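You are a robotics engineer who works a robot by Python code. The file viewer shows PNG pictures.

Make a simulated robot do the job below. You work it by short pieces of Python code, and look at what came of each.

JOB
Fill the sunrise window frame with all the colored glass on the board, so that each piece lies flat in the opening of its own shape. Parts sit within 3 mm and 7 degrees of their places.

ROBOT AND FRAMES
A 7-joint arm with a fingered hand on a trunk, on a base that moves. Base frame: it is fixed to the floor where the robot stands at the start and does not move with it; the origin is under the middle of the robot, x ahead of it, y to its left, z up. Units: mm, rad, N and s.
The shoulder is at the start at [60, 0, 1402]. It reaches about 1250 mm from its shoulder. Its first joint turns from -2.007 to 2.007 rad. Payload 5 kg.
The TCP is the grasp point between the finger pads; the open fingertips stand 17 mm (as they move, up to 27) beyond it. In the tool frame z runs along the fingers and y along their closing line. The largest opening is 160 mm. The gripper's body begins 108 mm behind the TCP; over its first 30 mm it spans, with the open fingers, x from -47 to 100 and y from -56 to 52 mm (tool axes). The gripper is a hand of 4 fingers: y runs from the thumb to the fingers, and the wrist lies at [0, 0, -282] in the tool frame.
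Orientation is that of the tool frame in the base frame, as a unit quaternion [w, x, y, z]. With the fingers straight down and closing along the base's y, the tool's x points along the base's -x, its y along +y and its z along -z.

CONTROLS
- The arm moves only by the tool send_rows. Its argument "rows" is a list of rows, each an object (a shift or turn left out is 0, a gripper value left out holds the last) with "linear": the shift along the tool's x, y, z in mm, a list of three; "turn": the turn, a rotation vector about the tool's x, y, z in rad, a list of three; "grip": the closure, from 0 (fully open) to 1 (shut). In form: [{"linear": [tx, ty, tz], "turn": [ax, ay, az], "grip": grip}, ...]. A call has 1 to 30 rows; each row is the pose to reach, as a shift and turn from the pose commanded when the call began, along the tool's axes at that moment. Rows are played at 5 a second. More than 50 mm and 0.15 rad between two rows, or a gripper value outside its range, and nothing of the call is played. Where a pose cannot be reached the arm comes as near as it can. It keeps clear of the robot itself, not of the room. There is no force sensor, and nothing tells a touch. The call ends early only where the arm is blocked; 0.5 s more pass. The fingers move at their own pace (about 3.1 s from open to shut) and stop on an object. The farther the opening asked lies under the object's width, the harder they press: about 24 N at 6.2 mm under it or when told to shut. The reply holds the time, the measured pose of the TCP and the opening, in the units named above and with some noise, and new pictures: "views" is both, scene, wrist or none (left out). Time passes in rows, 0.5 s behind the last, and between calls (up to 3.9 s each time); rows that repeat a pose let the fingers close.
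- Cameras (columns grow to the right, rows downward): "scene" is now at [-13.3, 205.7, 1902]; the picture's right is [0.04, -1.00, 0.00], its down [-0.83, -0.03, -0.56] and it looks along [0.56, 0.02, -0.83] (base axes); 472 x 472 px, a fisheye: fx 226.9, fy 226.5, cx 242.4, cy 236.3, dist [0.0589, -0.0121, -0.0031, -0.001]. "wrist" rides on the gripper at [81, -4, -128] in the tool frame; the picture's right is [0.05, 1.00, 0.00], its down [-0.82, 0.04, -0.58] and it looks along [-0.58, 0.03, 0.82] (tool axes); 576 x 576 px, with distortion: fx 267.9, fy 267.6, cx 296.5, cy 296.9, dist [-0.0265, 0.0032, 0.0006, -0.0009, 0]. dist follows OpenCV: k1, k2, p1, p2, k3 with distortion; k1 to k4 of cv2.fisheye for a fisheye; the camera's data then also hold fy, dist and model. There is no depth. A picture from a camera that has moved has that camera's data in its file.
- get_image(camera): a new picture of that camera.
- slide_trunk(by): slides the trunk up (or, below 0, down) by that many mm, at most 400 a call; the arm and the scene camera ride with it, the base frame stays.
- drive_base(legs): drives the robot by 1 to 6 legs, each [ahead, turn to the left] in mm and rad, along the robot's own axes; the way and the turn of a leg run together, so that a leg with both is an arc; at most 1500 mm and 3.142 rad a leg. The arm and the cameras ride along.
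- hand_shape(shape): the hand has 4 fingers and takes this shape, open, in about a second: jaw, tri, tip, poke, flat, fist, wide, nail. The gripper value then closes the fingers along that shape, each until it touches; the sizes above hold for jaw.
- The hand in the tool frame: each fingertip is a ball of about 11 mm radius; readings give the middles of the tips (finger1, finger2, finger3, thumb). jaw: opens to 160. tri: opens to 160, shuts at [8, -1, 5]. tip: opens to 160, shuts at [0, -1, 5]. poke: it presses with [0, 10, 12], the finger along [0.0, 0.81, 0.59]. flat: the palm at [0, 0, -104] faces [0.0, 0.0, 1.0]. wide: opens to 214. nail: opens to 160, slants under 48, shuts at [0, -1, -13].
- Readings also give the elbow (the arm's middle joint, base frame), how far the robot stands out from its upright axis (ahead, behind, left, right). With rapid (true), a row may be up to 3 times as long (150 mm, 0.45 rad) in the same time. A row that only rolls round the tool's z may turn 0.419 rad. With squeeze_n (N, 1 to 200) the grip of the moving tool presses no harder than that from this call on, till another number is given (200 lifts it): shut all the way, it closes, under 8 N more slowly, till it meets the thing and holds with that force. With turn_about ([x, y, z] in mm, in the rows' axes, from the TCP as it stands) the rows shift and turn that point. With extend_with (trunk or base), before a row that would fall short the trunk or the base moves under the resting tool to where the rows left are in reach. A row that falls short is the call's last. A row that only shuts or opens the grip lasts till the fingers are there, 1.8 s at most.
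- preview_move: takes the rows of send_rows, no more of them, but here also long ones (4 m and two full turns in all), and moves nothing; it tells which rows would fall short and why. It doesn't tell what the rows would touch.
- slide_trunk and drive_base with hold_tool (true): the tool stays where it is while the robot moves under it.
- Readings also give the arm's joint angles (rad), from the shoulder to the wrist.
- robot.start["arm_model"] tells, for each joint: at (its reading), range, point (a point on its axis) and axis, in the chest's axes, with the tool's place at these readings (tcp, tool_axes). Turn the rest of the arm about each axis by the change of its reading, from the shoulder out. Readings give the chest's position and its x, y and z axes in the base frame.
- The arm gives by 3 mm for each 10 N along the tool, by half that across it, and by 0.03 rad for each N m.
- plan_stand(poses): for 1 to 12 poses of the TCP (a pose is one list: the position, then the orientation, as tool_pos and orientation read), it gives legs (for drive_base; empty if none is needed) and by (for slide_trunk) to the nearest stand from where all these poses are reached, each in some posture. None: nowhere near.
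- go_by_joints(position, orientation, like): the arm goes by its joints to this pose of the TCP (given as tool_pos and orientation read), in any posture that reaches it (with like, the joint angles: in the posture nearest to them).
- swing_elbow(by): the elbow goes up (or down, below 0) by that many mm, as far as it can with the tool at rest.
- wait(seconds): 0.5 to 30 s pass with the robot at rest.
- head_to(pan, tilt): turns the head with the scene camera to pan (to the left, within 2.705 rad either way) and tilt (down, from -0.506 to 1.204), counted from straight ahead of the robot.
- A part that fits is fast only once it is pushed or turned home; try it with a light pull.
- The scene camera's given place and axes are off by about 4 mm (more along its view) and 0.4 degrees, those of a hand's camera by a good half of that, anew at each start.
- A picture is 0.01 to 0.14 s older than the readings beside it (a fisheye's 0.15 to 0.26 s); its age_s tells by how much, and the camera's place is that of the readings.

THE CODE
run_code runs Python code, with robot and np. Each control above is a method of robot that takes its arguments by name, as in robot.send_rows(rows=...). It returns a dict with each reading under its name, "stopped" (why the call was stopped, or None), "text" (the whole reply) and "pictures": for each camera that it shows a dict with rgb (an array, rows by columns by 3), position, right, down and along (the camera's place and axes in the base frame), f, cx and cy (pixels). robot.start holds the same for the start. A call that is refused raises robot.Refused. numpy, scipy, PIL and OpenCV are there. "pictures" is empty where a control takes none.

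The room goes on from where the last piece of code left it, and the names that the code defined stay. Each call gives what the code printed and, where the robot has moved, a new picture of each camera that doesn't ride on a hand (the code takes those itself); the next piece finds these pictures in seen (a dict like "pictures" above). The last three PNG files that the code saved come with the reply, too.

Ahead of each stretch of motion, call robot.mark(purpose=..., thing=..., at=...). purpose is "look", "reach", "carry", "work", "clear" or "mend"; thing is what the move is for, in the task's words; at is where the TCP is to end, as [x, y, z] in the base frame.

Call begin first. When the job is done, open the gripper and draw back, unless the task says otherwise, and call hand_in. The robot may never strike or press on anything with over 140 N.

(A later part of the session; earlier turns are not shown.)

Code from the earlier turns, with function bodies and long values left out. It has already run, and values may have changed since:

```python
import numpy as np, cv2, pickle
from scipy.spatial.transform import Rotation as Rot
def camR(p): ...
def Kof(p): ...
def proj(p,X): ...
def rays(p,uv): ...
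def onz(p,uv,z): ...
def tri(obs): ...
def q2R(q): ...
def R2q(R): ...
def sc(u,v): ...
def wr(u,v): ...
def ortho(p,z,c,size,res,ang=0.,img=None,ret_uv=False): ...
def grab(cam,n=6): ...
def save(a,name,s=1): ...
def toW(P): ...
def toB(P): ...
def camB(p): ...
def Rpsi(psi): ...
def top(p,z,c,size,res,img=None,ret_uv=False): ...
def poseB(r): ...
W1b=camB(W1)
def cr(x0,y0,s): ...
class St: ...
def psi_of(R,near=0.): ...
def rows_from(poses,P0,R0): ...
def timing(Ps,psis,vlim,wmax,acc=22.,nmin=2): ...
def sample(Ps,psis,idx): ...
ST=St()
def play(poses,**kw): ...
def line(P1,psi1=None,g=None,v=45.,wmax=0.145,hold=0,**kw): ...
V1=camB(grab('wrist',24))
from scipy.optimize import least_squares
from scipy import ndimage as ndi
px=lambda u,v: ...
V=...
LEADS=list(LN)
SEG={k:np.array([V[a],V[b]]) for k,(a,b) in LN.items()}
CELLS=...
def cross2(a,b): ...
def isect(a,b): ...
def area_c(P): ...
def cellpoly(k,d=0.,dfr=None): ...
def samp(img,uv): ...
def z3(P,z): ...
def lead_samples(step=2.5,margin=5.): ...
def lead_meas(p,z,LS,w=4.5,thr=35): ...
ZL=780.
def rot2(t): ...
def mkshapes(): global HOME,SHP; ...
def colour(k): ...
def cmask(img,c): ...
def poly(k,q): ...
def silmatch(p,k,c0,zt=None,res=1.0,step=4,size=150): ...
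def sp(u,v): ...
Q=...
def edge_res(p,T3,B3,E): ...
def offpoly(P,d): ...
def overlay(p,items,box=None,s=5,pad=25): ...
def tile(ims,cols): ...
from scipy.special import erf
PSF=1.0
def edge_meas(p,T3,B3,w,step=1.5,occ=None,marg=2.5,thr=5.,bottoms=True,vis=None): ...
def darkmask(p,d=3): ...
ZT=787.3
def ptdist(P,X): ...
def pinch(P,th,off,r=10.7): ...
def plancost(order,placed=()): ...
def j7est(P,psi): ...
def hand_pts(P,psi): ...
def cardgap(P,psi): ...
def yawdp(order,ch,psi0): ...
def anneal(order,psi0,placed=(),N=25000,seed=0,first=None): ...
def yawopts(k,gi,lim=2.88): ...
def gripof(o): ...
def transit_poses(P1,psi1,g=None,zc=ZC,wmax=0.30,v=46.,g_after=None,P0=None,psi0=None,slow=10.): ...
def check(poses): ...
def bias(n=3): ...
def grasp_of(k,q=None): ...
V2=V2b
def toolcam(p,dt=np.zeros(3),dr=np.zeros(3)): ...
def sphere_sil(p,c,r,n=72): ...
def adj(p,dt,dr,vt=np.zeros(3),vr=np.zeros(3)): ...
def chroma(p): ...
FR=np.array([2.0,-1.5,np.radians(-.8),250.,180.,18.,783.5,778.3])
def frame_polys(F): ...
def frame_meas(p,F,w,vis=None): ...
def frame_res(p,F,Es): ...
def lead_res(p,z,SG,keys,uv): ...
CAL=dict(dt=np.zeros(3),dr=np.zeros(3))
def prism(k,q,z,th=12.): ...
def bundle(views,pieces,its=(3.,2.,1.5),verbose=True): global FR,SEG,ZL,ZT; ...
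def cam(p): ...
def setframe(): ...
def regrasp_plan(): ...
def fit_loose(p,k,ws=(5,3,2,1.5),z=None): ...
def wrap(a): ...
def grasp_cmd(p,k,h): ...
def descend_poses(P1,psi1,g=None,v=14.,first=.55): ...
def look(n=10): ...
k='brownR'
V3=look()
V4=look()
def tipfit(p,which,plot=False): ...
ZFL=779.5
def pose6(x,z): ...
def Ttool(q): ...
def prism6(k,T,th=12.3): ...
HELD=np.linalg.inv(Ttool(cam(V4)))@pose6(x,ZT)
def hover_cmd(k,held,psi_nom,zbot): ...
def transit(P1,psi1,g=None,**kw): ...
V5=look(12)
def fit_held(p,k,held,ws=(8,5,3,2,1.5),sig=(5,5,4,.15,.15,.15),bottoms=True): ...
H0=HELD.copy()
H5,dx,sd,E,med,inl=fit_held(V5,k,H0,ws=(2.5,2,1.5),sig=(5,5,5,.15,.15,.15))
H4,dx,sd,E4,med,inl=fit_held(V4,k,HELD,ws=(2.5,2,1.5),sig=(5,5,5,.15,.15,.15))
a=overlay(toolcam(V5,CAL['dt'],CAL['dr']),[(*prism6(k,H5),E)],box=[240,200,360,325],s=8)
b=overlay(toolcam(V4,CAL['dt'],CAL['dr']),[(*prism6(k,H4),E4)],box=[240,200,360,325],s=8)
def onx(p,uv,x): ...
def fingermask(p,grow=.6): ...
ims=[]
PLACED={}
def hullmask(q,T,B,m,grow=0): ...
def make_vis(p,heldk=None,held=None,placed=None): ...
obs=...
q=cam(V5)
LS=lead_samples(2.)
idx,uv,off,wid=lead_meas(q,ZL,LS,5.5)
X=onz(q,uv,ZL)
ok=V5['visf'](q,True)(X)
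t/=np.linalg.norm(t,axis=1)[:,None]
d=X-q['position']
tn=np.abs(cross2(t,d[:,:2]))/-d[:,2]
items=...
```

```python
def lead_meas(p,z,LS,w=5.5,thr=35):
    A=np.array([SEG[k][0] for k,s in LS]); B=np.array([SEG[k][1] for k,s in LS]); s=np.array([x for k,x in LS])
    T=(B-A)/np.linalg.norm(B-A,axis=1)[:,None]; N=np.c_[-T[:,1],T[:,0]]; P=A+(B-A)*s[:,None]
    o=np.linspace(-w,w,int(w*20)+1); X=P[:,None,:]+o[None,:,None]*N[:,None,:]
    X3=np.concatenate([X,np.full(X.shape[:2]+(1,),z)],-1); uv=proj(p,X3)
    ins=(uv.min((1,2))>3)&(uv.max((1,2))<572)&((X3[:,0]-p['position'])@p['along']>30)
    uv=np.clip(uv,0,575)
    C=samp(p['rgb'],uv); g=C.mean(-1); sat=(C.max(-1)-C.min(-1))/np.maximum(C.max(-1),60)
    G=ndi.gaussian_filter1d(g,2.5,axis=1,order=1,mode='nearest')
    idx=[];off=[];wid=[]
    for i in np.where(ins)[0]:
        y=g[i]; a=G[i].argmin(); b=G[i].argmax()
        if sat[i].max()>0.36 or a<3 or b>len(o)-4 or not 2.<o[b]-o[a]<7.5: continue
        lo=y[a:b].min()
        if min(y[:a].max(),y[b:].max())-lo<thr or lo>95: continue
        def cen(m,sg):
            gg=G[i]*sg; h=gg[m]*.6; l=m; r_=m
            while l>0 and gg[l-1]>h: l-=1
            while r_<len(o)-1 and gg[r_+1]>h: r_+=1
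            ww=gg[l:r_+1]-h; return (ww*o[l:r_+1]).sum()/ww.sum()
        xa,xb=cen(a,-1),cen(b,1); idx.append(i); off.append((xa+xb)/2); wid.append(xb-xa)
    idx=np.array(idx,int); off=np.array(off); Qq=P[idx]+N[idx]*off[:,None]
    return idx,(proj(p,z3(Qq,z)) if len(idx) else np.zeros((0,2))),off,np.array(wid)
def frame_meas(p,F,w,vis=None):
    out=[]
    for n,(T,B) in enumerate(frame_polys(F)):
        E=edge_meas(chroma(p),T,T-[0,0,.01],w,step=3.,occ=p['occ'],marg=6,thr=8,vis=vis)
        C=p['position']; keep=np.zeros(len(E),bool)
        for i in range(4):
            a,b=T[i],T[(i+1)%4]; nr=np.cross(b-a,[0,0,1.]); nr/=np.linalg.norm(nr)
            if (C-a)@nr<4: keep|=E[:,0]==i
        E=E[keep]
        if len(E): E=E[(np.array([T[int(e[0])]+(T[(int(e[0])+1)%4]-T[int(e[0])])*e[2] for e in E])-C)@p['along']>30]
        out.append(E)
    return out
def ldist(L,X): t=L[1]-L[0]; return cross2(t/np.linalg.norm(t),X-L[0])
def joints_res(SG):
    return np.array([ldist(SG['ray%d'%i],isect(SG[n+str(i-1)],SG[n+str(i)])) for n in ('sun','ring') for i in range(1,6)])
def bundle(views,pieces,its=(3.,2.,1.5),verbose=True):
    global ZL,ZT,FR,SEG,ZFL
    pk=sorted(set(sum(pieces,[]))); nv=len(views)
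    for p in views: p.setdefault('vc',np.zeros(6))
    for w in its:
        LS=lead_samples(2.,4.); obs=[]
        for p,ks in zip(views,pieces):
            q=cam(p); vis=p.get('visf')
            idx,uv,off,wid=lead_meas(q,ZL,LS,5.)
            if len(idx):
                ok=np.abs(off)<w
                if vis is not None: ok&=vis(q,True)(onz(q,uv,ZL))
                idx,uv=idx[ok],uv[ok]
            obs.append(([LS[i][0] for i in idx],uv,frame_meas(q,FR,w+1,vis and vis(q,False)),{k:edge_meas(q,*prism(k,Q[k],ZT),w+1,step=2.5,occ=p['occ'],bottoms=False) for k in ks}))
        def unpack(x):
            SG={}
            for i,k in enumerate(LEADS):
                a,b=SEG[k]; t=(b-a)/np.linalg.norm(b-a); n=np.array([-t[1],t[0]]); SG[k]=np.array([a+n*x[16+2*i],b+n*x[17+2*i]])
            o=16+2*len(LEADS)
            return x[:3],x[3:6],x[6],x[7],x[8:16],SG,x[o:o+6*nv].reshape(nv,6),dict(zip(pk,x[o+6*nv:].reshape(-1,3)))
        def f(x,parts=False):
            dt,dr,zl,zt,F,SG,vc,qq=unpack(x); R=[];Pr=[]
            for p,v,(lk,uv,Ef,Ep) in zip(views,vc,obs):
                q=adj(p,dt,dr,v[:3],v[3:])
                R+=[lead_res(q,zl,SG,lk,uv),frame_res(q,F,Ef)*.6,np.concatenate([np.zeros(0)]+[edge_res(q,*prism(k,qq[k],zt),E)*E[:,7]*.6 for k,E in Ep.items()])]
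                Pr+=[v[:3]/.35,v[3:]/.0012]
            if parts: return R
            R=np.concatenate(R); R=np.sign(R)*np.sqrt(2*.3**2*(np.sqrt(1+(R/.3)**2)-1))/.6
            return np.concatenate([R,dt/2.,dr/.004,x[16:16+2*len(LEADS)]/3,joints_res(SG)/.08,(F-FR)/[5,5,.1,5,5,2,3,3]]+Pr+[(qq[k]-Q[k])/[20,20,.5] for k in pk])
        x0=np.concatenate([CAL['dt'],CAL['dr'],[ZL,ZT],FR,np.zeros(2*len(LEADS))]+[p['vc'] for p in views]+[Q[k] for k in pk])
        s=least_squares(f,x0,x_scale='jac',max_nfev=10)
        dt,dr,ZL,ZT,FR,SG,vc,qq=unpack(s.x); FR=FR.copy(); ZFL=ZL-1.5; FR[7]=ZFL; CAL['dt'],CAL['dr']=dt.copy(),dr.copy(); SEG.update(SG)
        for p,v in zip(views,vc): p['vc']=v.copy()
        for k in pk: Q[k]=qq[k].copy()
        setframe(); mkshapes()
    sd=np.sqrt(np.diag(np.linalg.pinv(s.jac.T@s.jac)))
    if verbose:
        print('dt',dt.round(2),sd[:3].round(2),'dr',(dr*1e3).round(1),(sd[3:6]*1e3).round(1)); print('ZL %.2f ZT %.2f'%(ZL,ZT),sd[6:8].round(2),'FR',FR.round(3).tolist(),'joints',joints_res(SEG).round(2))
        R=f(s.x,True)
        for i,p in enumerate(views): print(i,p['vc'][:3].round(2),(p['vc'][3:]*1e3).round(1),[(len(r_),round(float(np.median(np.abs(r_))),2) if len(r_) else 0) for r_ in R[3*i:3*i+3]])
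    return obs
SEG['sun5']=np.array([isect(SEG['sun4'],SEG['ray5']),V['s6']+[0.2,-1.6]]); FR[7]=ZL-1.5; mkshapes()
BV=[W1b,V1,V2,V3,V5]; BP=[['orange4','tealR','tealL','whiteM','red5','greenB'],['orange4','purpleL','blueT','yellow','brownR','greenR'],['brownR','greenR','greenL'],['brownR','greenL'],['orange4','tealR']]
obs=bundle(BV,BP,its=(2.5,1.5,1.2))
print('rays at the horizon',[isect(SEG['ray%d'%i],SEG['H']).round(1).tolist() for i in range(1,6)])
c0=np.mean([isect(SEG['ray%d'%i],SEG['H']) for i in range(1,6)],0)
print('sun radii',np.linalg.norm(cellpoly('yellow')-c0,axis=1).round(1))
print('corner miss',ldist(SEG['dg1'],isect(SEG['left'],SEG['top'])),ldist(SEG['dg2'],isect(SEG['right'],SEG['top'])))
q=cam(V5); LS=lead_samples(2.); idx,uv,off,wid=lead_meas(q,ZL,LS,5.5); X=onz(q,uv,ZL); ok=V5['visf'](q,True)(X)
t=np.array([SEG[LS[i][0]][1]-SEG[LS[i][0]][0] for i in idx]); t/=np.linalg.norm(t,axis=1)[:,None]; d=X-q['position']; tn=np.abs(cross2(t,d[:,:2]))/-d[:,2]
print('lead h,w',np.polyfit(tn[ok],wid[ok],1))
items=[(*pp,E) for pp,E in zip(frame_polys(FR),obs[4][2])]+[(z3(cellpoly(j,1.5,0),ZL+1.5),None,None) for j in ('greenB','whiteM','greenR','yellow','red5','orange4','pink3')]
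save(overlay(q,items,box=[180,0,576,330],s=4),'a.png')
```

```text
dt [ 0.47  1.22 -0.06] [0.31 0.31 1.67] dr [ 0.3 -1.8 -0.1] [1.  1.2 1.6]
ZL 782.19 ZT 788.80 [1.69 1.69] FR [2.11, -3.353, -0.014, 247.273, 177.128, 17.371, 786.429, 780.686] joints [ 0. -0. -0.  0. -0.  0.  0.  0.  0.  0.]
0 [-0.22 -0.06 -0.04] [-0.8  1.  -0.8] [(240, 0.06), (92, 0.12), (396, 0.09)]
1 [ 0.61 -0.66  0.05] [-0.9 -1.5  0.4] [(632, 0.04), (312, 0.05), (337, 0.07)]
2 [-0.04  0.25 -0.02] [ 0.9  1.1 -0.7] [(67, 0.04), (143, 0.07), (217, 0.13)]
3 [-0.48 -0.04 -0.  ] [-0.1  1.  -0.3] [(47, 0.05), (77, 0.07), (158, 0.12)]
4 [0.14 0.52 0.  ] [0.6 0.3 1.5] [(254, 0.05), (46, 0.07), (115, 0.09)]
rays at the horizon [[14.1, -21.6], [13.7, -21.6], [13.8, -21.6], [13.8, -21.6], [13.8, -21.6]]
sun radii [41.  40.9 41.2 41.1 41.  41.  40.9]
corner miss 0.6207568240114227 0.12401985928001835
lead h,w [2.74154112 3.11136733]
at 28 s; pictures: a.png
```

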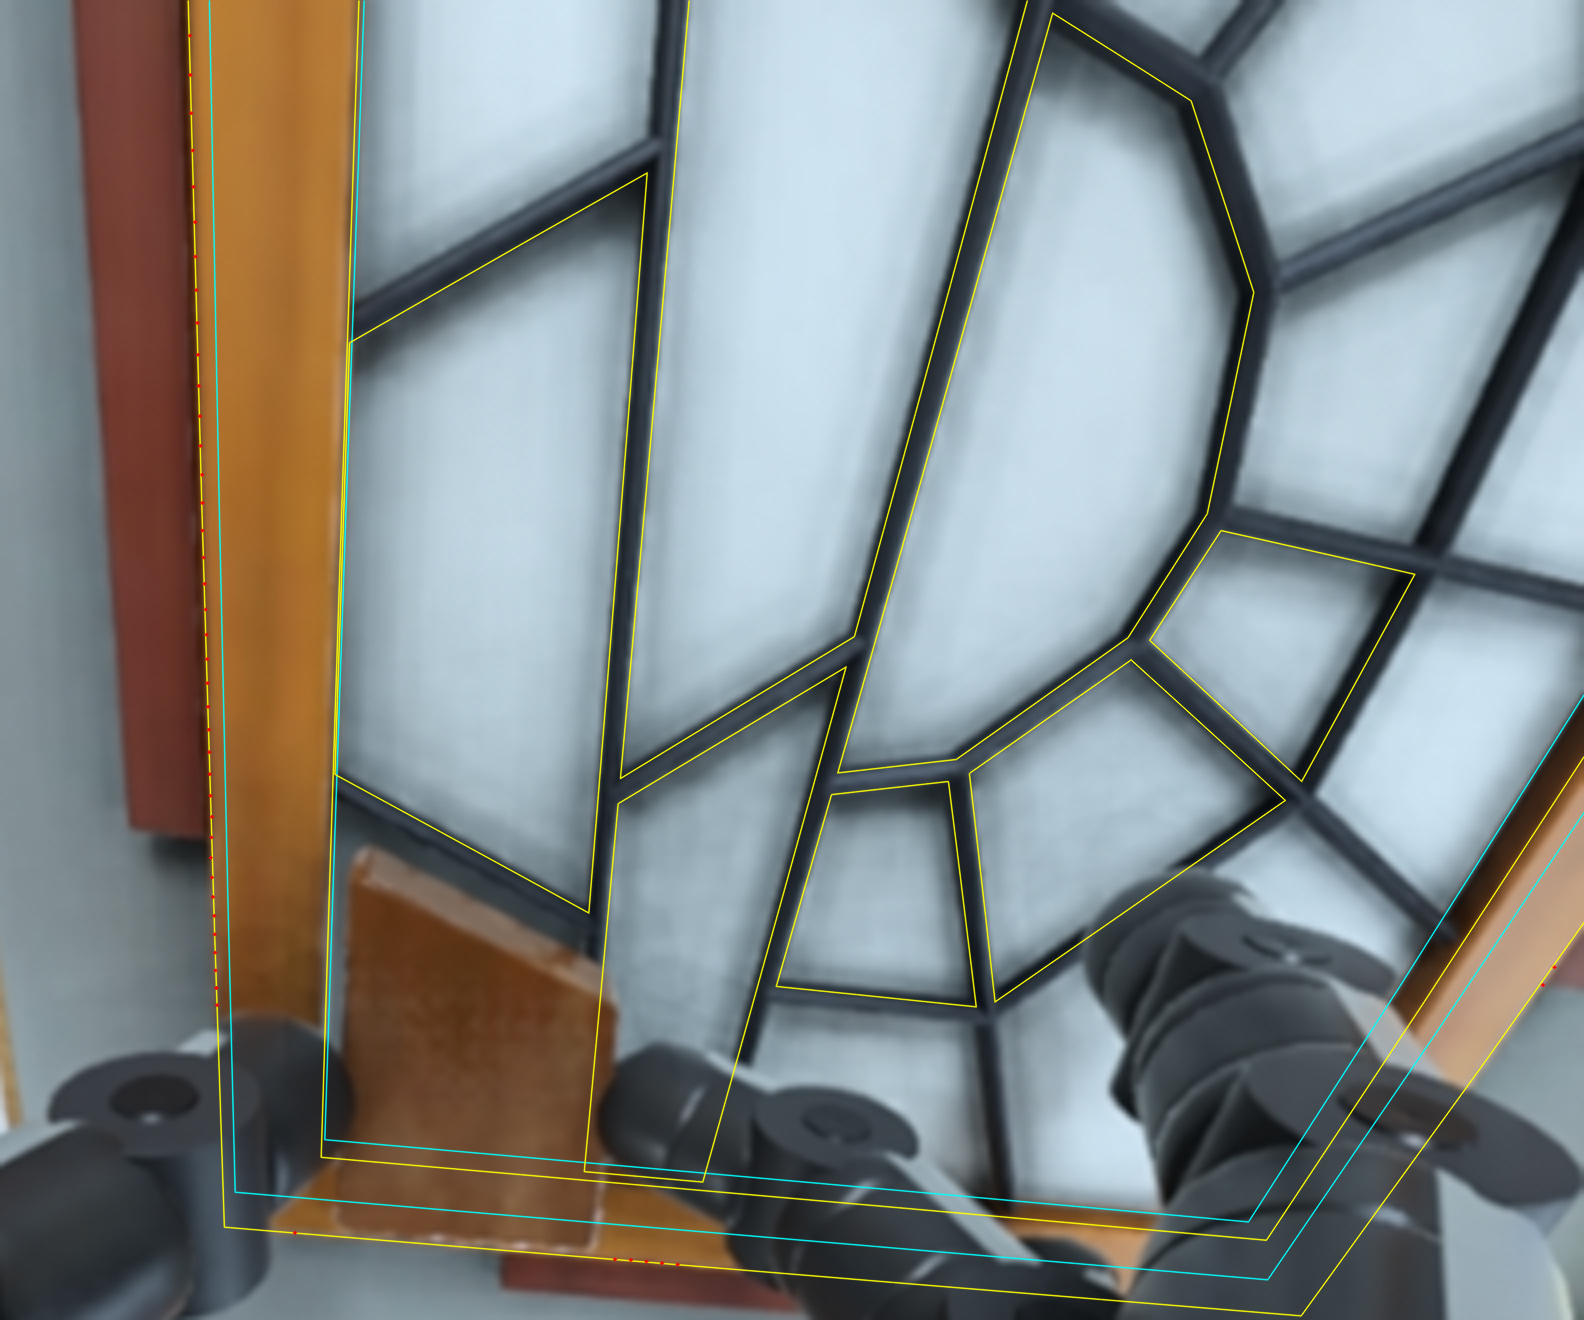

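```python
DL,DF=2.5,1.0; mkshapes(); regrasp_plan()
def infl(k,e): return offpoly(SHP[k],np.full(len(SHP[k]),-e))
def prism6(k,T,th=12.,e=0.):
    P=infl(k,e) if e else SHP[k]
    return z3(P,0.)@T[:3,:3].T+T[:3,3], z3(P,-th)@T[:3,:3].T+T[:3,3]
def fit6(q,p,k,T0,ws,sig,bottoms=True,vis=None,step=1.2):
    """pose of a piece near T0 (in q's frame); sig: how far it may be from T0"""
    x=np.zeros(8); sig=np.r_[sig,.25,.6]
    def T_(x):
        T=T0.copy(); T[:3,:3]=Rot.from_rotvec(x[3:6]).as_matrix()@T0[:3,:3]; T[:3,3]+=x[:3]; return T
    M=lambda x: prism6(k,T_(x),12+x[7],x[6]+1e-9)
    for w in ws:
        E=edge_meas(q,*M(x),w,occ=p['occ'],step=step,bottoms=bottoms,vis=vis)
        def f(y):
            R=edge_res(q,*M(y),E)*E[:,7]; R=np.sign(R)*np.sqrt(2*.3**2*(np.sqrt(1+(R/.3)**2)-1))/1.2
            return np.r_[R,y/sig]
        s=least_squares(f,x,x_scale=[1,1,1,.03,.03,.03,1,1]); x=s.x
    rs=edge_res(q,*M(x),E); sd=np.sqrt(np.diag(np.linalg.pinv(s.jac.T@s.jac)))
    return dict(T=T_(x),x=x,sd=sd,E=E,M=M(x),med=float(np.median(np.abs(rs))) if len(rs) else 9,inl=float((np.abs(rs)<.6).mean()) if len(rs) else 0,n=len(rs),per={CELLS[k][int(i)]+'_'*int(b):(round(float(np.median(rs[(E[:,0]==i)&(E[:,1]==b)])),1),int(((E[:,0]==i)&(E[:,1]==b)).sum())) for i,b in sorted(set(map(tuple,E[:,:2])))})
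def show(F,name=''): print(name,'d',F['x'][:3].round(2),np.degrees(F['x'][3:6]).round(2),'e %.2f th %.2f'%tuple(F['x'][6:]),'sd',F['sd'][:3].round(2),np.degrees(F['sd'][3:6]).round(1),'med %.2f inl %.2f'%(F['med'],F['inl']),F['per'])
def tc(p): return toolcam(p,CAL['dt'],CAL['dr'])
def yaw_of(T): return np.arctan2(T[1,0]-T[0,1],T[0,0]+T[1,1])
FLAT=np.array([5,5,.05,.001,.001,.2])
for nm,p in (('V2',V2),('V3',V3),('V4',V4)):
    F=fit6(cam(p),p,k,pose6(Q[k],ZT),(3,2,1.5),FLAT); show(F,nm)
HELD=np.linalg.inv(Ttool(cam(V4)))@F['T']; print(HELD[:3,3])
H0=HELD.copy(); H0[1,3]+=1.9
F5=fit6(tc(V5),V5,k,H0,(2.5,2,1.5),np.array([1.,5,.7,.015,.02,.05])); show(F5,'V5')
Tw=Ttool(cam(V5))@F5['T']; print('piece - home',Tw[:2,3]-HOME[k],'yaw',np.degrees(yaw_of(Tw)),'top z',Tw[2,3],'tilt',np.degrees(Tw[:2,2]))
save(tile([overlay(tc(V5),[(*F5['M'],F5['E'])],box=[240,200,360,325],s=8),overlay(cam(V4),[(*F['M'],F['E'])],box=[240,200,360,325],s=8)],2),'a.png')
for nm,p in (('V2',V2),('V3',V3),('V4',V4),('V5',V5)): print(nm,tipfit(p,1),tipfit(p,3))
```

```text
V2 d [ 0.06  0.05 -0.  ] [ 0.   -0.    0.02] e -0.22 th 0.11 sd [0.15 0.13 0.05] [0.1 0.1 0.4] med 0.30 inl 0.71 {'b3': (0.1, 30), 'b3_': (-0.8, 23), 'bot': (0.1, 45), 'right': (0.0, 31), 'Lo': (0.4, 32)}
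V3 d [-0.   -0.06 -0.  ] [-0.   -0.01  0.06] e -0.15 th 0.31 sd [0.14 0.1  0.05] [0.1 0.1 0.3] med 0.34 inl 0.72 {'b3': (0.3, 30), 'b3_': (-0.9, 30), 'bot': (-0.1, 45), 'right': (0.2, 31), 'Lo': (-0.3, 32)}
V4 d [ 0.76  0.46 -0.  ] [-0.   -0.01  0.22] e -0.16 th 0.30 sd [0.15 0.11 0.05] [0.1 0.1 0.3] med 0.37 inl 0.74 {'b3': (0.3, 30), 'b3_': (-0.8, 29), 'bot': (-0.1, 28), 'right': (0.2, 31), 'Lo': (-0.3, 32)}
[4.70085910e-01 3.06341788e-03 7.60862435e+00]
V5 d [ 0.14 -0.34  0.07] [0.3  0.66 0.77] e -0.10 th 0.42 sd [0.37 0.16 0.61] [0.7 0.7 0.4] med 0.23 inl 0.95 {'b3': (0.1, 31), 'b3_': (-0.3, 31), 'bot': (-0.0, 25), 'right': (-0.0, 30), 'Lo': (0.3, 15)}
piece - home [0.55410474 3.421224  ] yaw -0.2427572726108931 top z 807.2267697320103 tilt [0.87637328 0.29099077]
V2 (array([ 1.7 , 38.08,  5.6 ]), np.float64(10.11), 'inner y 27.97', 47) (array([  1.1 , -40.74,   4.1 ]), np.float64(12.72), 'inner y -28.02', 46)
V3 (array([ 1.49, 30.16,  5.6 ]), np.float64(8.03), 'inner y 22.12', 46) (array([  1.27, -36.99,   4.1 ]), np.float64(12.85), 'inner y -24.14', 41)
V4 (array([ 2.11, 30.6 ,  5.6 ]), np.float64(10.4), 'inner y 20.19', 46) (array([  1.94, -30.29,   4.1 ]), np.float64(12.23), 'inner y -18.05', 39)
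V5 (array([ 0.58, 32.44,  5.6 ]), np.float64(11.89), 'inner y 20.54', 47) (array([  1.38, -26.49,   4.1 ]), np.float64(11.76), 'inner y -14.73', 44)
at 28 s; pictures: a.png
```

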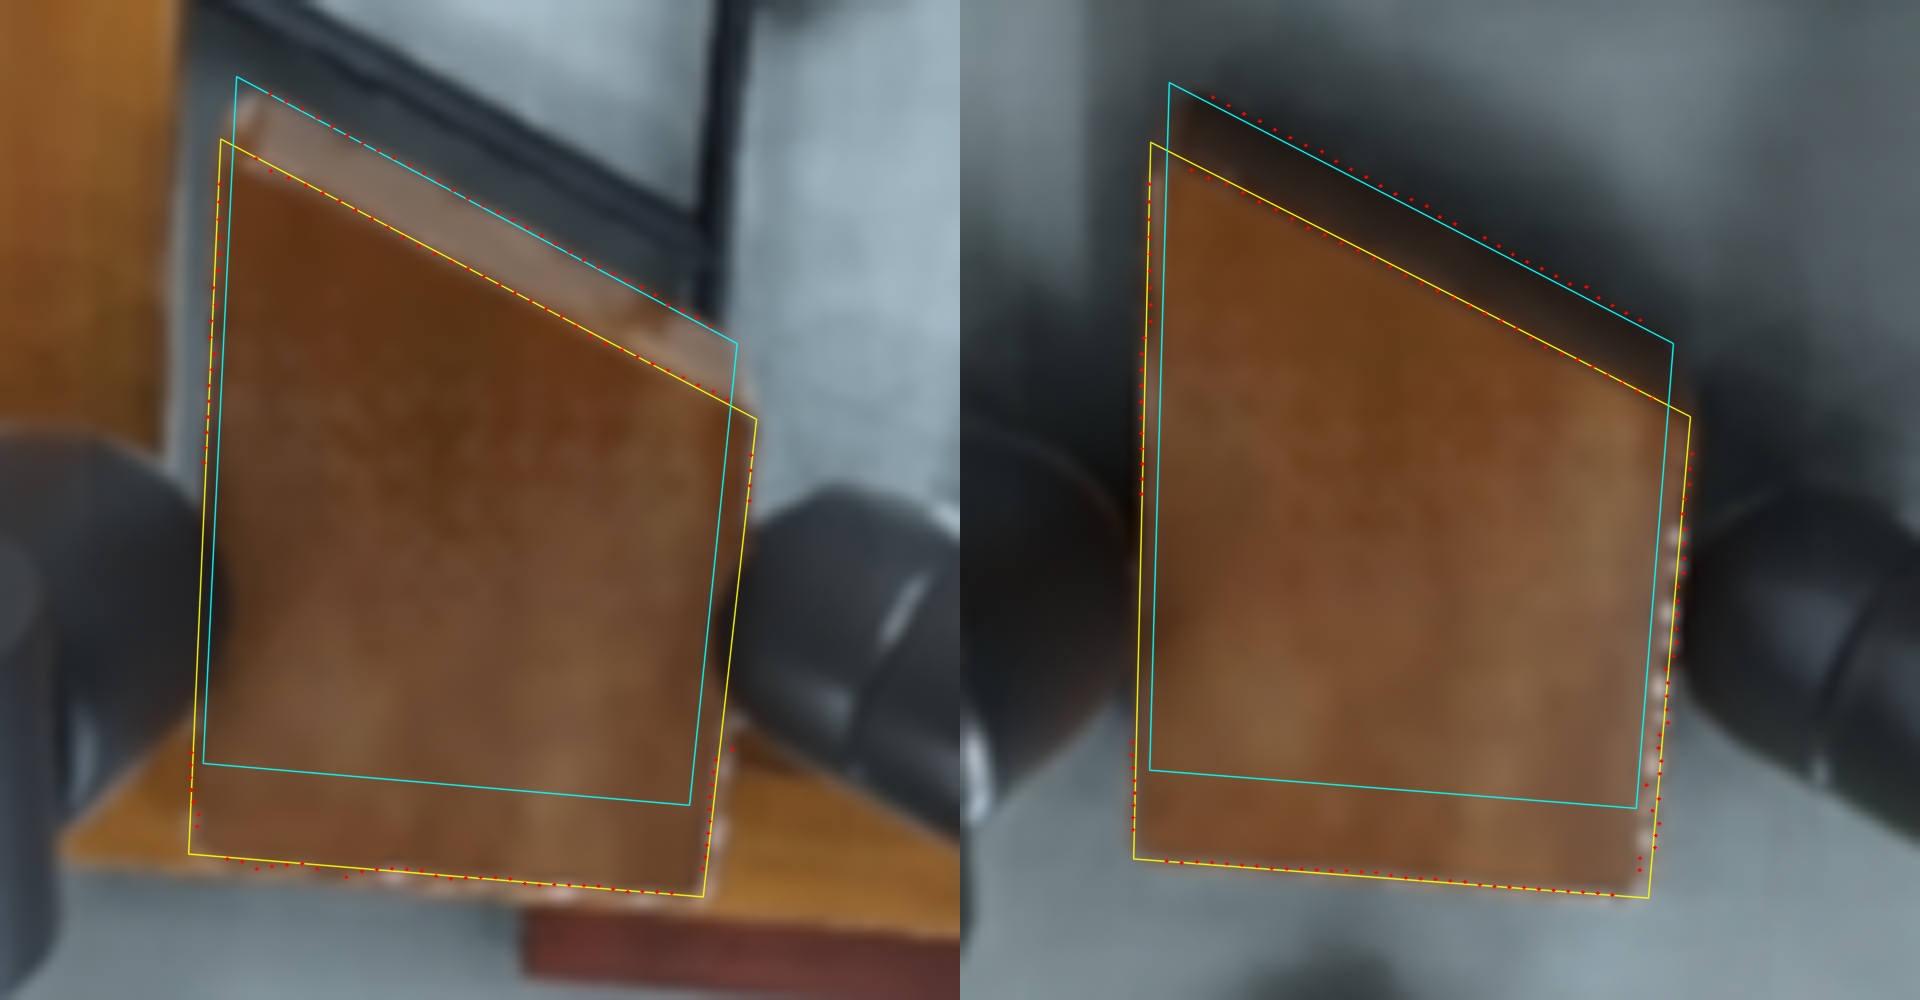

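```python
import inspect
def edge_meas(p,T3,B3,w,step=1.5,occ=None,marg=2.5,thr=5.,bottoms=True,vis=None,ridge=True):
    """rows: edge, bottom?, s, u, v, nu, nv, weight, contrast"""
    n=len(T3); C=p['position']; out=[]; img=p['rgb']
    up=T3[0]-B3[0]; up=up/np.linalg.norm(up)
    for i in range(n):
        a,b=T3[i],T3[(i+1)%n]; L=np.linalg.norm(b-a); nrm=np.cross(b-a,up)/L
        s=np.arange(marg,L-marg+.01,step)/L
        if len(s)==0: continue
        s=s+(1-s[-1]-s[0])/2
        facing=(C-a)@nrm>0
        for bot in ((0,1) if facing else (0,)):
            A,B=(B3[i],B3[(i+1)%n]) if bot else (a,b)
            P=A+np.outer(s,B-A); uv=proj(p,P)
            ok=(uv.min(1)>5)&(uv.max(1)<570)&((P-C)@p['along']>30)
            if not ok.any(): continue
            P,uv,sv=P[ok],uv[ok],s[ok]
            t=proj(p,P+(B-A)/L*.5)-uv; t/=np.maximum(np.linalg.norm(t,axis=1),1e-9)[:,None]
            nn=np.c_[-t[:,1],t[:,0]]; ww=w; gap=0.
            sg=np.sign(((proj(p,P+nrm*.5)-uv)*nn).sum(1)); nn=nn*sg[:,None]   # outward
            if facing:
                gp=np.abs(((proj(p,P+(T3[0]-B3[0])*(1 if bot else -1))-uv)*nn).sum(1)); gap=gp.mean()
                if bot and (gap<4.5 or not bottoms): continue
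                if gap>=4.5: ww=min(w,gap*.55)
            two=facing and .7<gap<4.5
            pad=3.0 if two else 3.5
            o=np.arange(-ww-pad,ww+pad+(gap if two else 0)+.01,.25)
            U=uv[:,None,:]+o[None,:,None]*nn[:,None,:]
            Cc=(samp(img,U)*2+samp(img,U+t[:,None,:]*.8)+samp(img,U-t[:,None,:]*.8)+samp(img,U+t[:,None,:]*1.8)*.5+samp(img,U-t[:,None,:]*1.8)*.5)/5
            ok=np.ones(len(sv),bool)
            if occ is not None:
                for e in (-2.,0,2.5):
                    ii=np.clip(np.round(uv+nn*e).astype(int),0,575); ok&=~occ[ii[:,1],ii[:,0]]
            if vis is not None: ok&=vis(P)
            mn=Cc.min(-1); rid=mn[:,10:-10]-np.maximum(mn[:,:-20],mn[:,20:]); orid=o[10:-10]
            def ridge_at(j,x):
                if not ridge or bot: return None
                m=np.where(np.abs(orid-x)<2.0)[0]
                if len(m)<3: return None
                b_=m[rid[j,m].argmax()]
                if rid[j,b_]<12 or b_ in (m[0],m[-1]): return None
                lo,hi=max(0,b_+10-3),b_+10+4; c=np.polyfit(o[lo:hi],mn[j,lo:hi],2)
                return (np.clip(-c[1]/2/c[0],orid[b_]-.7,orid[b_]+.7) if c[0]<0 else orid[b_])+.4
            if two:
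                xs=np.arange(-ww,ww+.01,.1)
                st=lambda x: .5+.5*erf((o[None,:]-x[:,None])/PSF/np.sqrt(2))
                s1_,s2_=st(xs),st(xs+gap)
                Bm=np.stack([1-s1_,s1_-s2_,s2_],-1); reg=np.tile(np.array([[[.6,-1,0]]])*.7,(len(xs),1,1)); Bm=np.concatenate([Bm,reg],1)
                Pi=np.linalg.pinv(Bm)
                for j in np.where(ok)[0]:
                    y=np.r_[Cc[j],np.zeros((1,3))]; co=Pi@y; e=((Bm@co-y)**2).sum((1,2)); m=e.argmin()
                    con=np.linalg.norm(co[m,0]-co[m,2])
                    if m in (0,len(xs)-1) or con<thr*2.5: continue
                    out.append((i,0,sv[j],*(uv[j]+nn[j]*xs[m]),*nn[j],.4,con/2.6))
                continue
            G=np.linalg.norm(Cc[:,4:]-Cc[:,:-4],axis=-1); oo=o[2:-2]
            for j in np.where(ok)[0]:
                g=G[j]; pk=np.where((g[1:-1]>=g[:-2])&(g[1:-1]>g[2:])&(g[1:-1]>thr)&(np.abs(oo[1:-1])<=ww))[0]+1
                if not len(pk): continue
                m=pk[(g[pk]*np.exp(-.5*(oo[pk]/ww)**2)).argmax()]
                lo,hi=max(0,m-3),min(len(g),m+4); c=np.polyfit(oo[lo:hi],g[lo:hi],2)
                x=np.clip(-c[1]/2/c[0],oo[m]-.5,oo[m]+.5) if c[0]<0 else oo[m]
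                xr=ridge_at(j,x); wt=min(1.,g[m]/20)*(.4 if bot else 1)
                if xr is not None: x=xr; wt*=.8
                out.append((i,bot,sv[j],*(uv[j]+nn[j]*(x-(gap/2 if gap<4.5 else 0))),*nn[j],wt,g[m]))
    return np.array(out).reshape(-1,9)
def frame_meas(p,F,w,vis=None):
    out=[]
    for n,(T,B) in enumerate(frame_polys(F)):
        E=edge_meas(chroma(p),T,T-[0,0,.01],w,step=3.,occ=p['occ'],marg=6,thr=8,vis=vis,ridge=False)
        C=p['position']; keep=np.zeros(len(E),bool)
        for i in range(4):
            a,b=T[i],T[(i+1)%4]; nr=np.cross(b-a,[0,0,1.]); nr/=np.linalg.norm(nr)
            if (C-a)@nr<4: keep|=E[:,0]==i
        out.append(E[keep])
    return out
F=fit6(cam(V4),V4,k,pose6(Q[k],ZT),(3,2,1.5),FLAT); show(F,'V4'); HELD=np.linalg.inv(Ttool(cam(V4)))@F['T']
H0=HELD.copy(); H0[1,3]+=1.9
HS=np.array([1.,5,.7,.015,.02,.05])
F5=fit6(tc(V5),V5,k,H0,(2.5,2,2),HS); show(F5,'V5')
def place_cmd(p,k,held,zbot,off=(0,0)):
    Tt=Ttool(cam(p)); Tw=Tt@held; d=-yaw_of(Tw); Rz=Rot.from_rotvec([0,0,d]).as_matrix()
    cb=Tw[:3,3]-Tw[:3,2]*12.*.75      # a point low in the piece
    print('piece-home',(cb[:2]-HOME[k]).round(2),'yaw %.2f'%np.degrees(-d),'bottom z %.1f'%(Tw[2,3]-12),'tilt',np.degrees(Tw[:2,2]).round(1))
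    want=np.r_[HOME[k]+off,zbot+3.]-Rz@(cb-Tt[:3,3])
    return p['cmdP']+want-Tt[:3,3],psi_of(p['cmdR'],ST.psi)+d
P1,ps1=place_cmd(V5,k,F5['T'],785.2)
r=play(descend_poses(P1,ps1,v=6.)); print(r['fingertips'])
def register(p,ws=(3,1.5),use_placed=True):
    p['vc']=np.zeros(6)
    for w in ws:
        q=cam(p); LS=lead_samples(2.,4.); vf=p['visf']
        idx,uv,off,wid=lead_meas(q,ZL,LS,5.5)
        if len(idx):
            ok=(np.abs(off)<w)&vf(q,True)(onz(q,uv,ZL)); idx,uv=idx[ok],uv[ok]
        lk=[LS[i][0] for i in idx]; Ef=frame_meas(q,FR,w*1.7+.3,vf(q,False))
        Ep={j:edge_meas(q,*prism(j,x,ZFL+12),w*1.5,step=2.5,occ=p['occ'],bottoms=False,vis=p.get('visheld')) for j,x in p.get('known',{}).items()} if use_placed else {}
        def parts(v):
            q=adj(p,CAL['dt'],CAL['dr'],v[:3],v[3:])
            return [lead_res(q,ZL,SEG,lk,uv),frame_res(q,FR,Ef)*.7,np.concatenate([np.zeros(0)]+[edge_res(q,*prism(j,p['known'][j],ZFL+12),E)*E[:,7]*.6 for j,E in Ep.items()])]
        def f(v):
            R=np.concatenate(parts(v)); R=np.sign(R)*np.sqrt(2*.3**2*(np.sqrt(1+(R/.3)**2)-1))/.8
            return np.r_[R,v[:3]/.5,v[3:]/.0015]
        s=least_squares(f,p['vc'],x_scale=[1,1,1,.005,.005,.005]); p['vc']=s.x
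    p['Ef']=Ef; p['Ep']=Ep; p['luv']=uv
    print('reg',s.x[:3].round(2),(s.x[3:]*1e3).round(1),[(len(r_),round(float(np.median(np.abs(r_))),2) if len(r_) else 0) for r_ in parts(s.x)])
V6=look(); make_vis(V6,k,F5['T']); register(V6)
F6=fit6(tc(V6),V6,k,F5['T'],(2.5,2,2),HS); show(F6,'V6'); place_cmd(V6,k,F6['T'],782.)
save(tile([overlay(tc(V6),[(*F6['M'],F6['E'])],box=[230,190,370,335],s=7),cv2.resize(V6['rgb'][190:335,230:370],None,fx=7,fy=7,interpolation=cv2.INTER_CUBIC)],2),'a.png')
```

```text
V4 d [ 0.7   0.58 -0.  ] [-0.   -0.   -0.18] e -0.21 th 0.15 sd [0.16 0.12 0.05] [0.1 0.1 0.4] med 0.34 inl 0.64 {'b3': (0.2, 30), 'b3_': (-1.0, 29), 'bot': (0.1, 28), 'right': (0.2, 31), 'Lo': (-0.0, 30)}
V5 d [-0.02  0.02 -0.1 ] [-0.19  0.3   0.07] e 0.04 th 0.25 sd [0.38 0.16 0.62] [0.8 0.8 0.4] med 0.36 inl 0.83 {'b3': (0.1, 31), 'b3_': (-0.5, 31), 'bot': (-0.1, 26), 'right': (-0.4, 31), 'Lo': (-0.1, 14)}
piece-home [0.71 3.71] yaw 0.06 bottom z 795.4 tilt [ 0.5 -0.2]
t 29.0 n 3 P [ 98.2 -74.7 807.9] psi -88.0 err [-0.3 -0.1  1.8] [-7.  0.  6.] open 33.9 j7 -0.412 stop None
[[29.9, 94.4, 4.5], [-0.6, 29.2, 5.8], [-29.9, 97.5, 3.9], [0.0, -26.7, 3.9]]
reg [-0.47  0.24 -0.39] [-0.2  1.  -1.3] [(232, 0.06), (61, 0.05), (0, 0)]
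V6 d [ 0.08  0.02 -0.29] [ 0.04  0.   -0.24] e 0.24 th 0.15 sd [0.38 0.18 0.61] [0.8 0.7 0.4] med 0.24 inl 0.88 {'b3': (0.0, 31), 'b3_': (-0.3, 31), 'bot': (-0.3, 26), 'right': (-0.1, 32), 'Lo': (-0.2, 12)}
piece-home [-0.59 -0.4 ] yaw 0.38 bottom z 788.8 tilt [0.5 0.1]
at 29 s; pictures: scene, a.png
```

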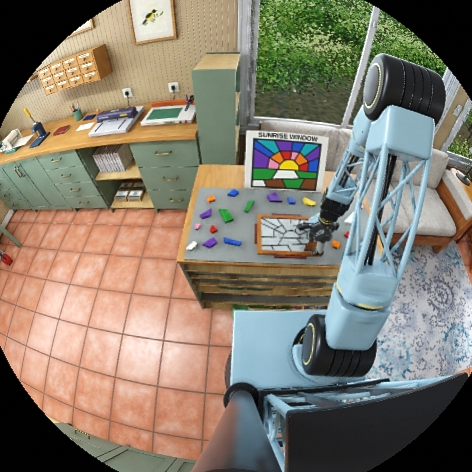

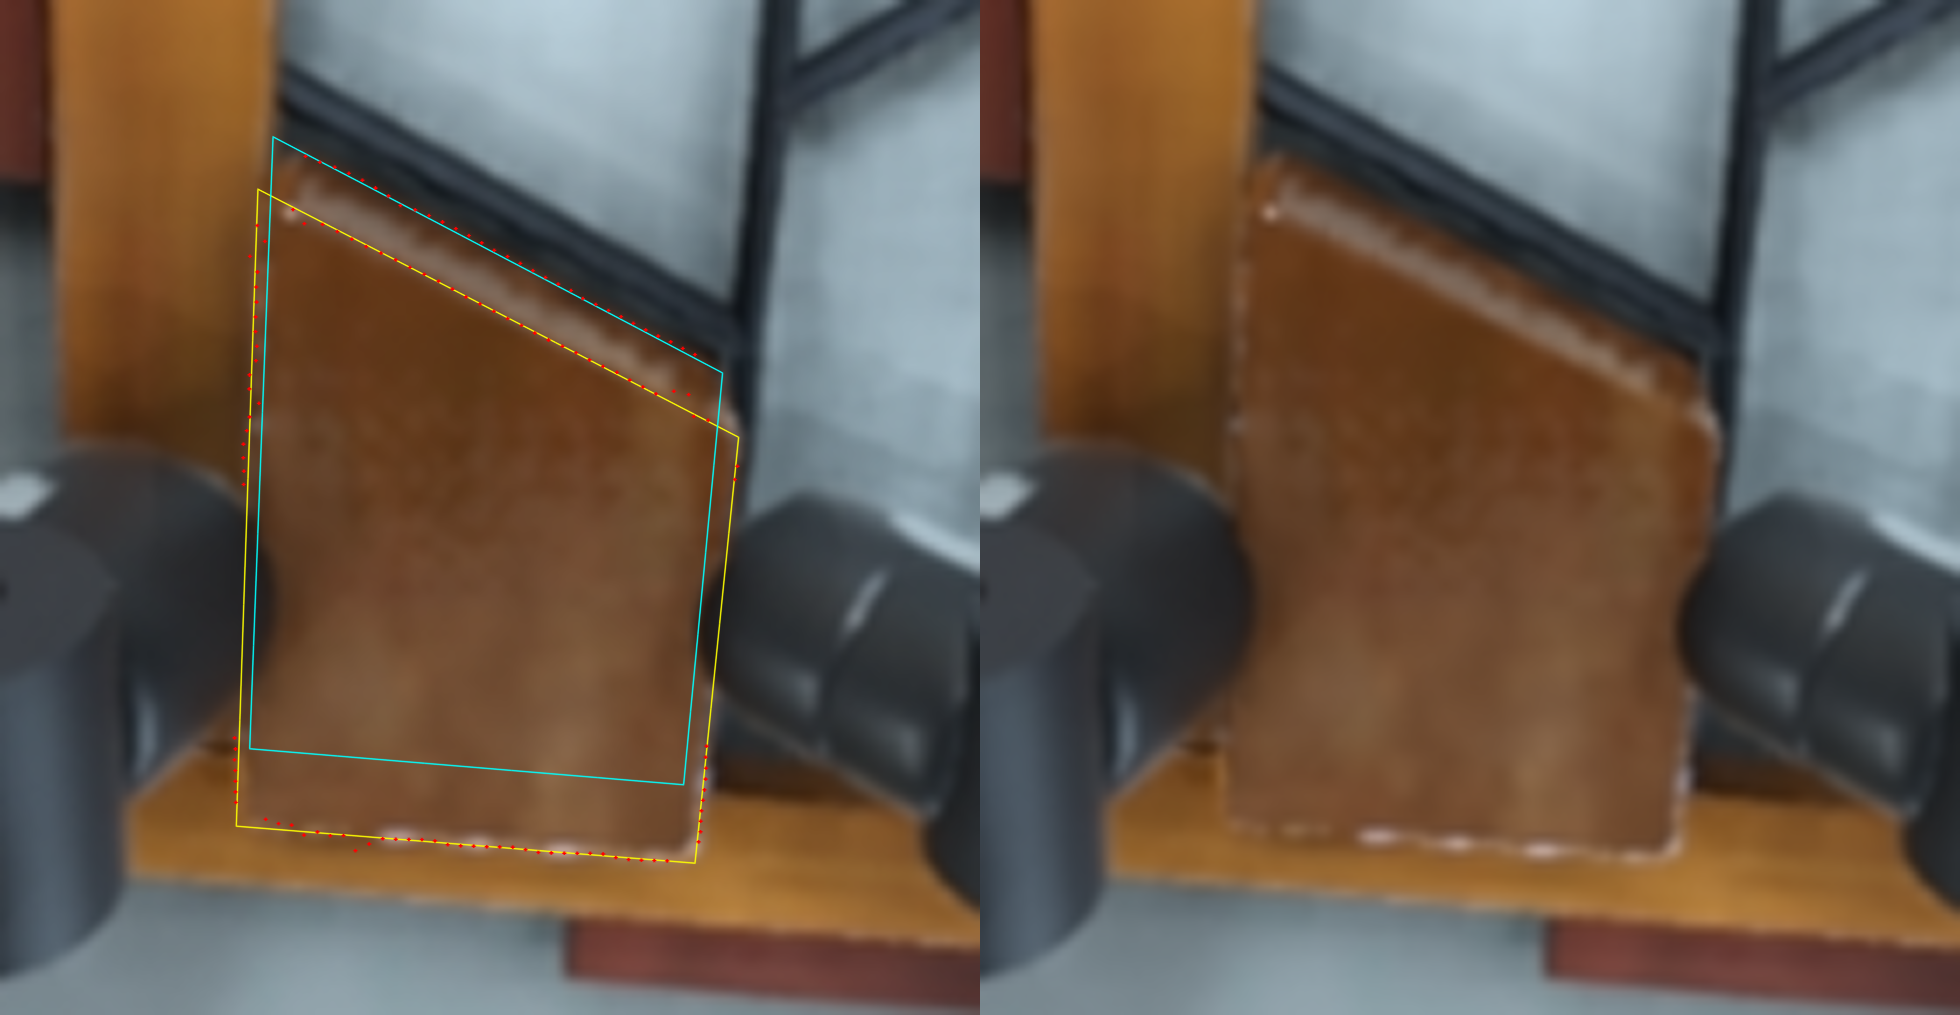

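```python
print(ST.r['text']); print(V6['position'],V6['age_s'],cam(V6)['Pt'])
V7=look(); print(V7['position'],V7['age_s'],np.abs(V7['rgb']-V6['rgb']).mean())
```

```text
t: 29.0
tool_pos: [682.7, 40.8, 807.9]
orientation: [-0.003, 0.799, 0.601, -0.002]
opening: 33.9
shape: tip
fingertips: [[29.9, 94.4, 4.5], [-0.6, 29.2, 5.8], [-29.9, 97.5, 3.9], [0.0, -26.7, 3.9]]
joint angles: [0.136, 0.564, -0.058, 2.32, 0.187, 0.276, -0.412]
elbow: [542.5, 107.6, 1519.2]
joints allow a turn about the tool's z of: [4.363, -4.014]
trunk travel left (down, up): [-476.0, 514.0]
robot x, y, heading: [216.9, 265.3, -0.326]
stands out: [626.0, 310.0, 354.0, 350.0]
chest position: [225.0, 288.6, 1123.7]
chest axes: [[0.9468, -0.3219, 0.0004], [0.3218, 0.9466, -0.021], [0.0064, 0.02, 0.9998]]
head pan, tilt: [0.037, 0.986]
[ 18.22792579 -82.04061629 936.8       ] 0.024 [ 98.62776031 -75.47050457 808.02861864]
[ 18.22792579 -82.04061629 936.8       ] 0.024 2.3745599
at 29 s; pictures: none, as the robot has not moved
```

```python
for nm,p in (('V2',V2),('V3',V3),('V4',V4),('V5',V5),('V6',V6)):
    q0=adj(p,np.zeros(3),np.zeros(3)); Pm,Rm=poseB(p['r'])
    print(nm,'cam-derived - reading',(q0['Pt']-Pm).round(2),(Rot.from_matrix(q0['Rt']@Rm.T).as_rotvec()*1e3).round(1),'registered - cmd',(cam(p)['Pt']-p['cmdP']).round(2),(Rot.from_matrix(cam(p)['Rt']@p['cmdR'].T).as_rotvec()*1e3).round(1),p['age_s'])
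r=robot.wait(seconds=0.5); ST.r=r; print(r['t'],r['opening'],r['fingertips'],poseB(r)[0]-ST.P)
V7=look(); make_vis(V7,k,F5['T']); register(V7); print((cam(V7)['Pt']-ST.P).round(2))
F7=fit6(tc(V7),V7,k,F5['T'],(2.5,2,2),HS); show(F7,'V7'); place_cmd(V7,k,F7['T'],782.)
```

```text
V2 cam-derived - reading [ 0.21 -0.76 -0.24] [-0.7 -0.5  0. ] registered - cmd [-0.41  0.62 -0.95] [-1.5  4.8  2.4] 0.038
V3 cam-derived - reading [ 0.25  0.7  -0.03] [ 0.3  0.3 -0.8] registered - cmd [-0.42  1.17  0.19] [ 1.5  2.8 -0.5] 0.046
V4 cam-derived - reading [0.23 0.73 0.01] [ 0.5  0.6 -0.5] registered - cmd [-0.    1.4   0.55] [3.3 0.7 0.1] 0.048
V5 cam-derived - reading [-0.75 -1.87 -1.37] [ 2.9  0.  -4.1] registered - cmd [ 0.68 -0.51 -1.38] [-2.5  2.2  2.4] 0.037
V6 cam-derived - reading [ 1.01 -0.86  0.6 ] [0.9 0.5 0. ] registered - cmd [ 0.17 -0.85  1.93] [-6.5  1.7  4.7] 0.024
29.5 33.9 [[29.9, 94.4, 4.5], [0.1, 31.3, 6.6], [-29.9, 97.5, 3.9], [0.0, -26.7, 3.9]] [-0.12410711 -0.16592375  1.80581694]
reg [-0.33 -0.75 -0.68] [-1.4  0.8 -0. ] [(242, 0.05), (61, 0.08), (0, 0)]
[ 0.29 -0.94  2.01]
V7 d [-0.    0.24 -0.27] [ 0.04  0.11 -0.2 ] e 0.20 th 0.17 sd [0.38 0.19 0.61] [0.8 0.8 0.5] med 0.23 inl 0.78 {'b3': (0.0, 31), 'b3_': (-0.4, 31), 'bot': (-0.2, 26), 'right': (-0.1, 32), 'Lo': (-0.1, 14)}
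piece-home [-0.36 -0.3 ] yaw -0.22 bottom z 788.8 tilt [0.5 0.2]
at 30 s; pictures: scene
```

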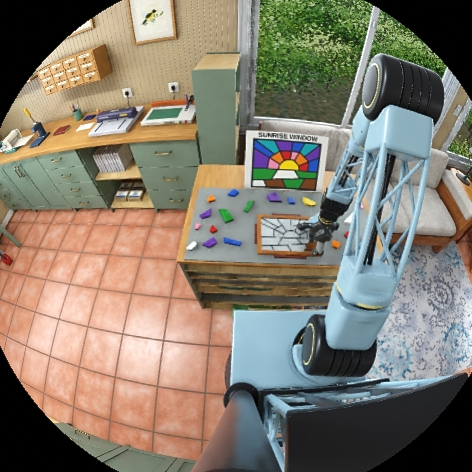

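```python
P1,ps1=place_cmd(V7,k,F7['T'],782.8,off=(.1,0)); ps1=ST.psi
poses=descend_poses(P1,ps1,v=3.); print([p_[0].round(1) for p_ in poses])
r=play(poses); print(r['fingertips'])
V8=look(); make_vis(V8,k,F7['T']); register(V8); print((cam(V8)['Pt']-ST.P).round(2))
F8=fit6(tc(V8),V8,k,F7['T'],(2.5,2,2),HS); show(F8,'V8'); place_cmd(V8,k,F8['T'],782.)
def crop(p,box=(230,190,370,335),s=7): return cv2.resize(p['rgb'][box[1]:box[3],box[0]:box[2]],None,fx=s,fy=s,interpolation=cv2.INTER_CUBIC)
save(tile([overlay(tc(V8),[(*F8['M'],F8['E'])],box=[230,190,370,335],s=7),crop(V8)],2),'a.png')
```

```text
piece-home [-0.36 -0.3 ] yaw -0.22 bottom z 788.8 tilt [0.5 0.2]
[array([ 98.8, -74.4, 804. ]), array([ 98.9, -74.3, 801.9]), array([ 98.9, -74.3, 800. ])]
t 30.3 n 3 P [ 99.1 -76.  807. ] psi -88.0 err [ 0.1 -1.7  7. ] [-17.  -0.  -2.] open 34.6 j7 -0.401 stop None
[[29.9, 94.4, 4.5], [0.1, 31.3, 6.6], [-29.9, 97.5, 3.9], [-0.5, -26.8, 3.1]]
reg [ 0.98 -0.32 -0.35] [-0.3 -1.3 -1.2] [(239, 0.07), (61, 0.05), (0, 0)]
[-0.12 -1.89  7.14]
V8 d [ 0.09  0.5  -0.19] [ 0.2  -0.28 -0.15] e 0.15 th 0.11 sd [0.39 0.2  0.61] [0.8 0.8 0.5] med 0.32 inl 0.72 {'b3': (0.1, 31), 'b3_': (-0.2, 31), 'bot': (-0.1, 26), 'right': (-0.1, 32), 'Lo': (0.1, 13)}
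piece-home [-0.39 -0.67] yaw -0.13 bottom z 788.1 tilt [0.3 1.1]
at 30 s; pictures: scene, a.png
```

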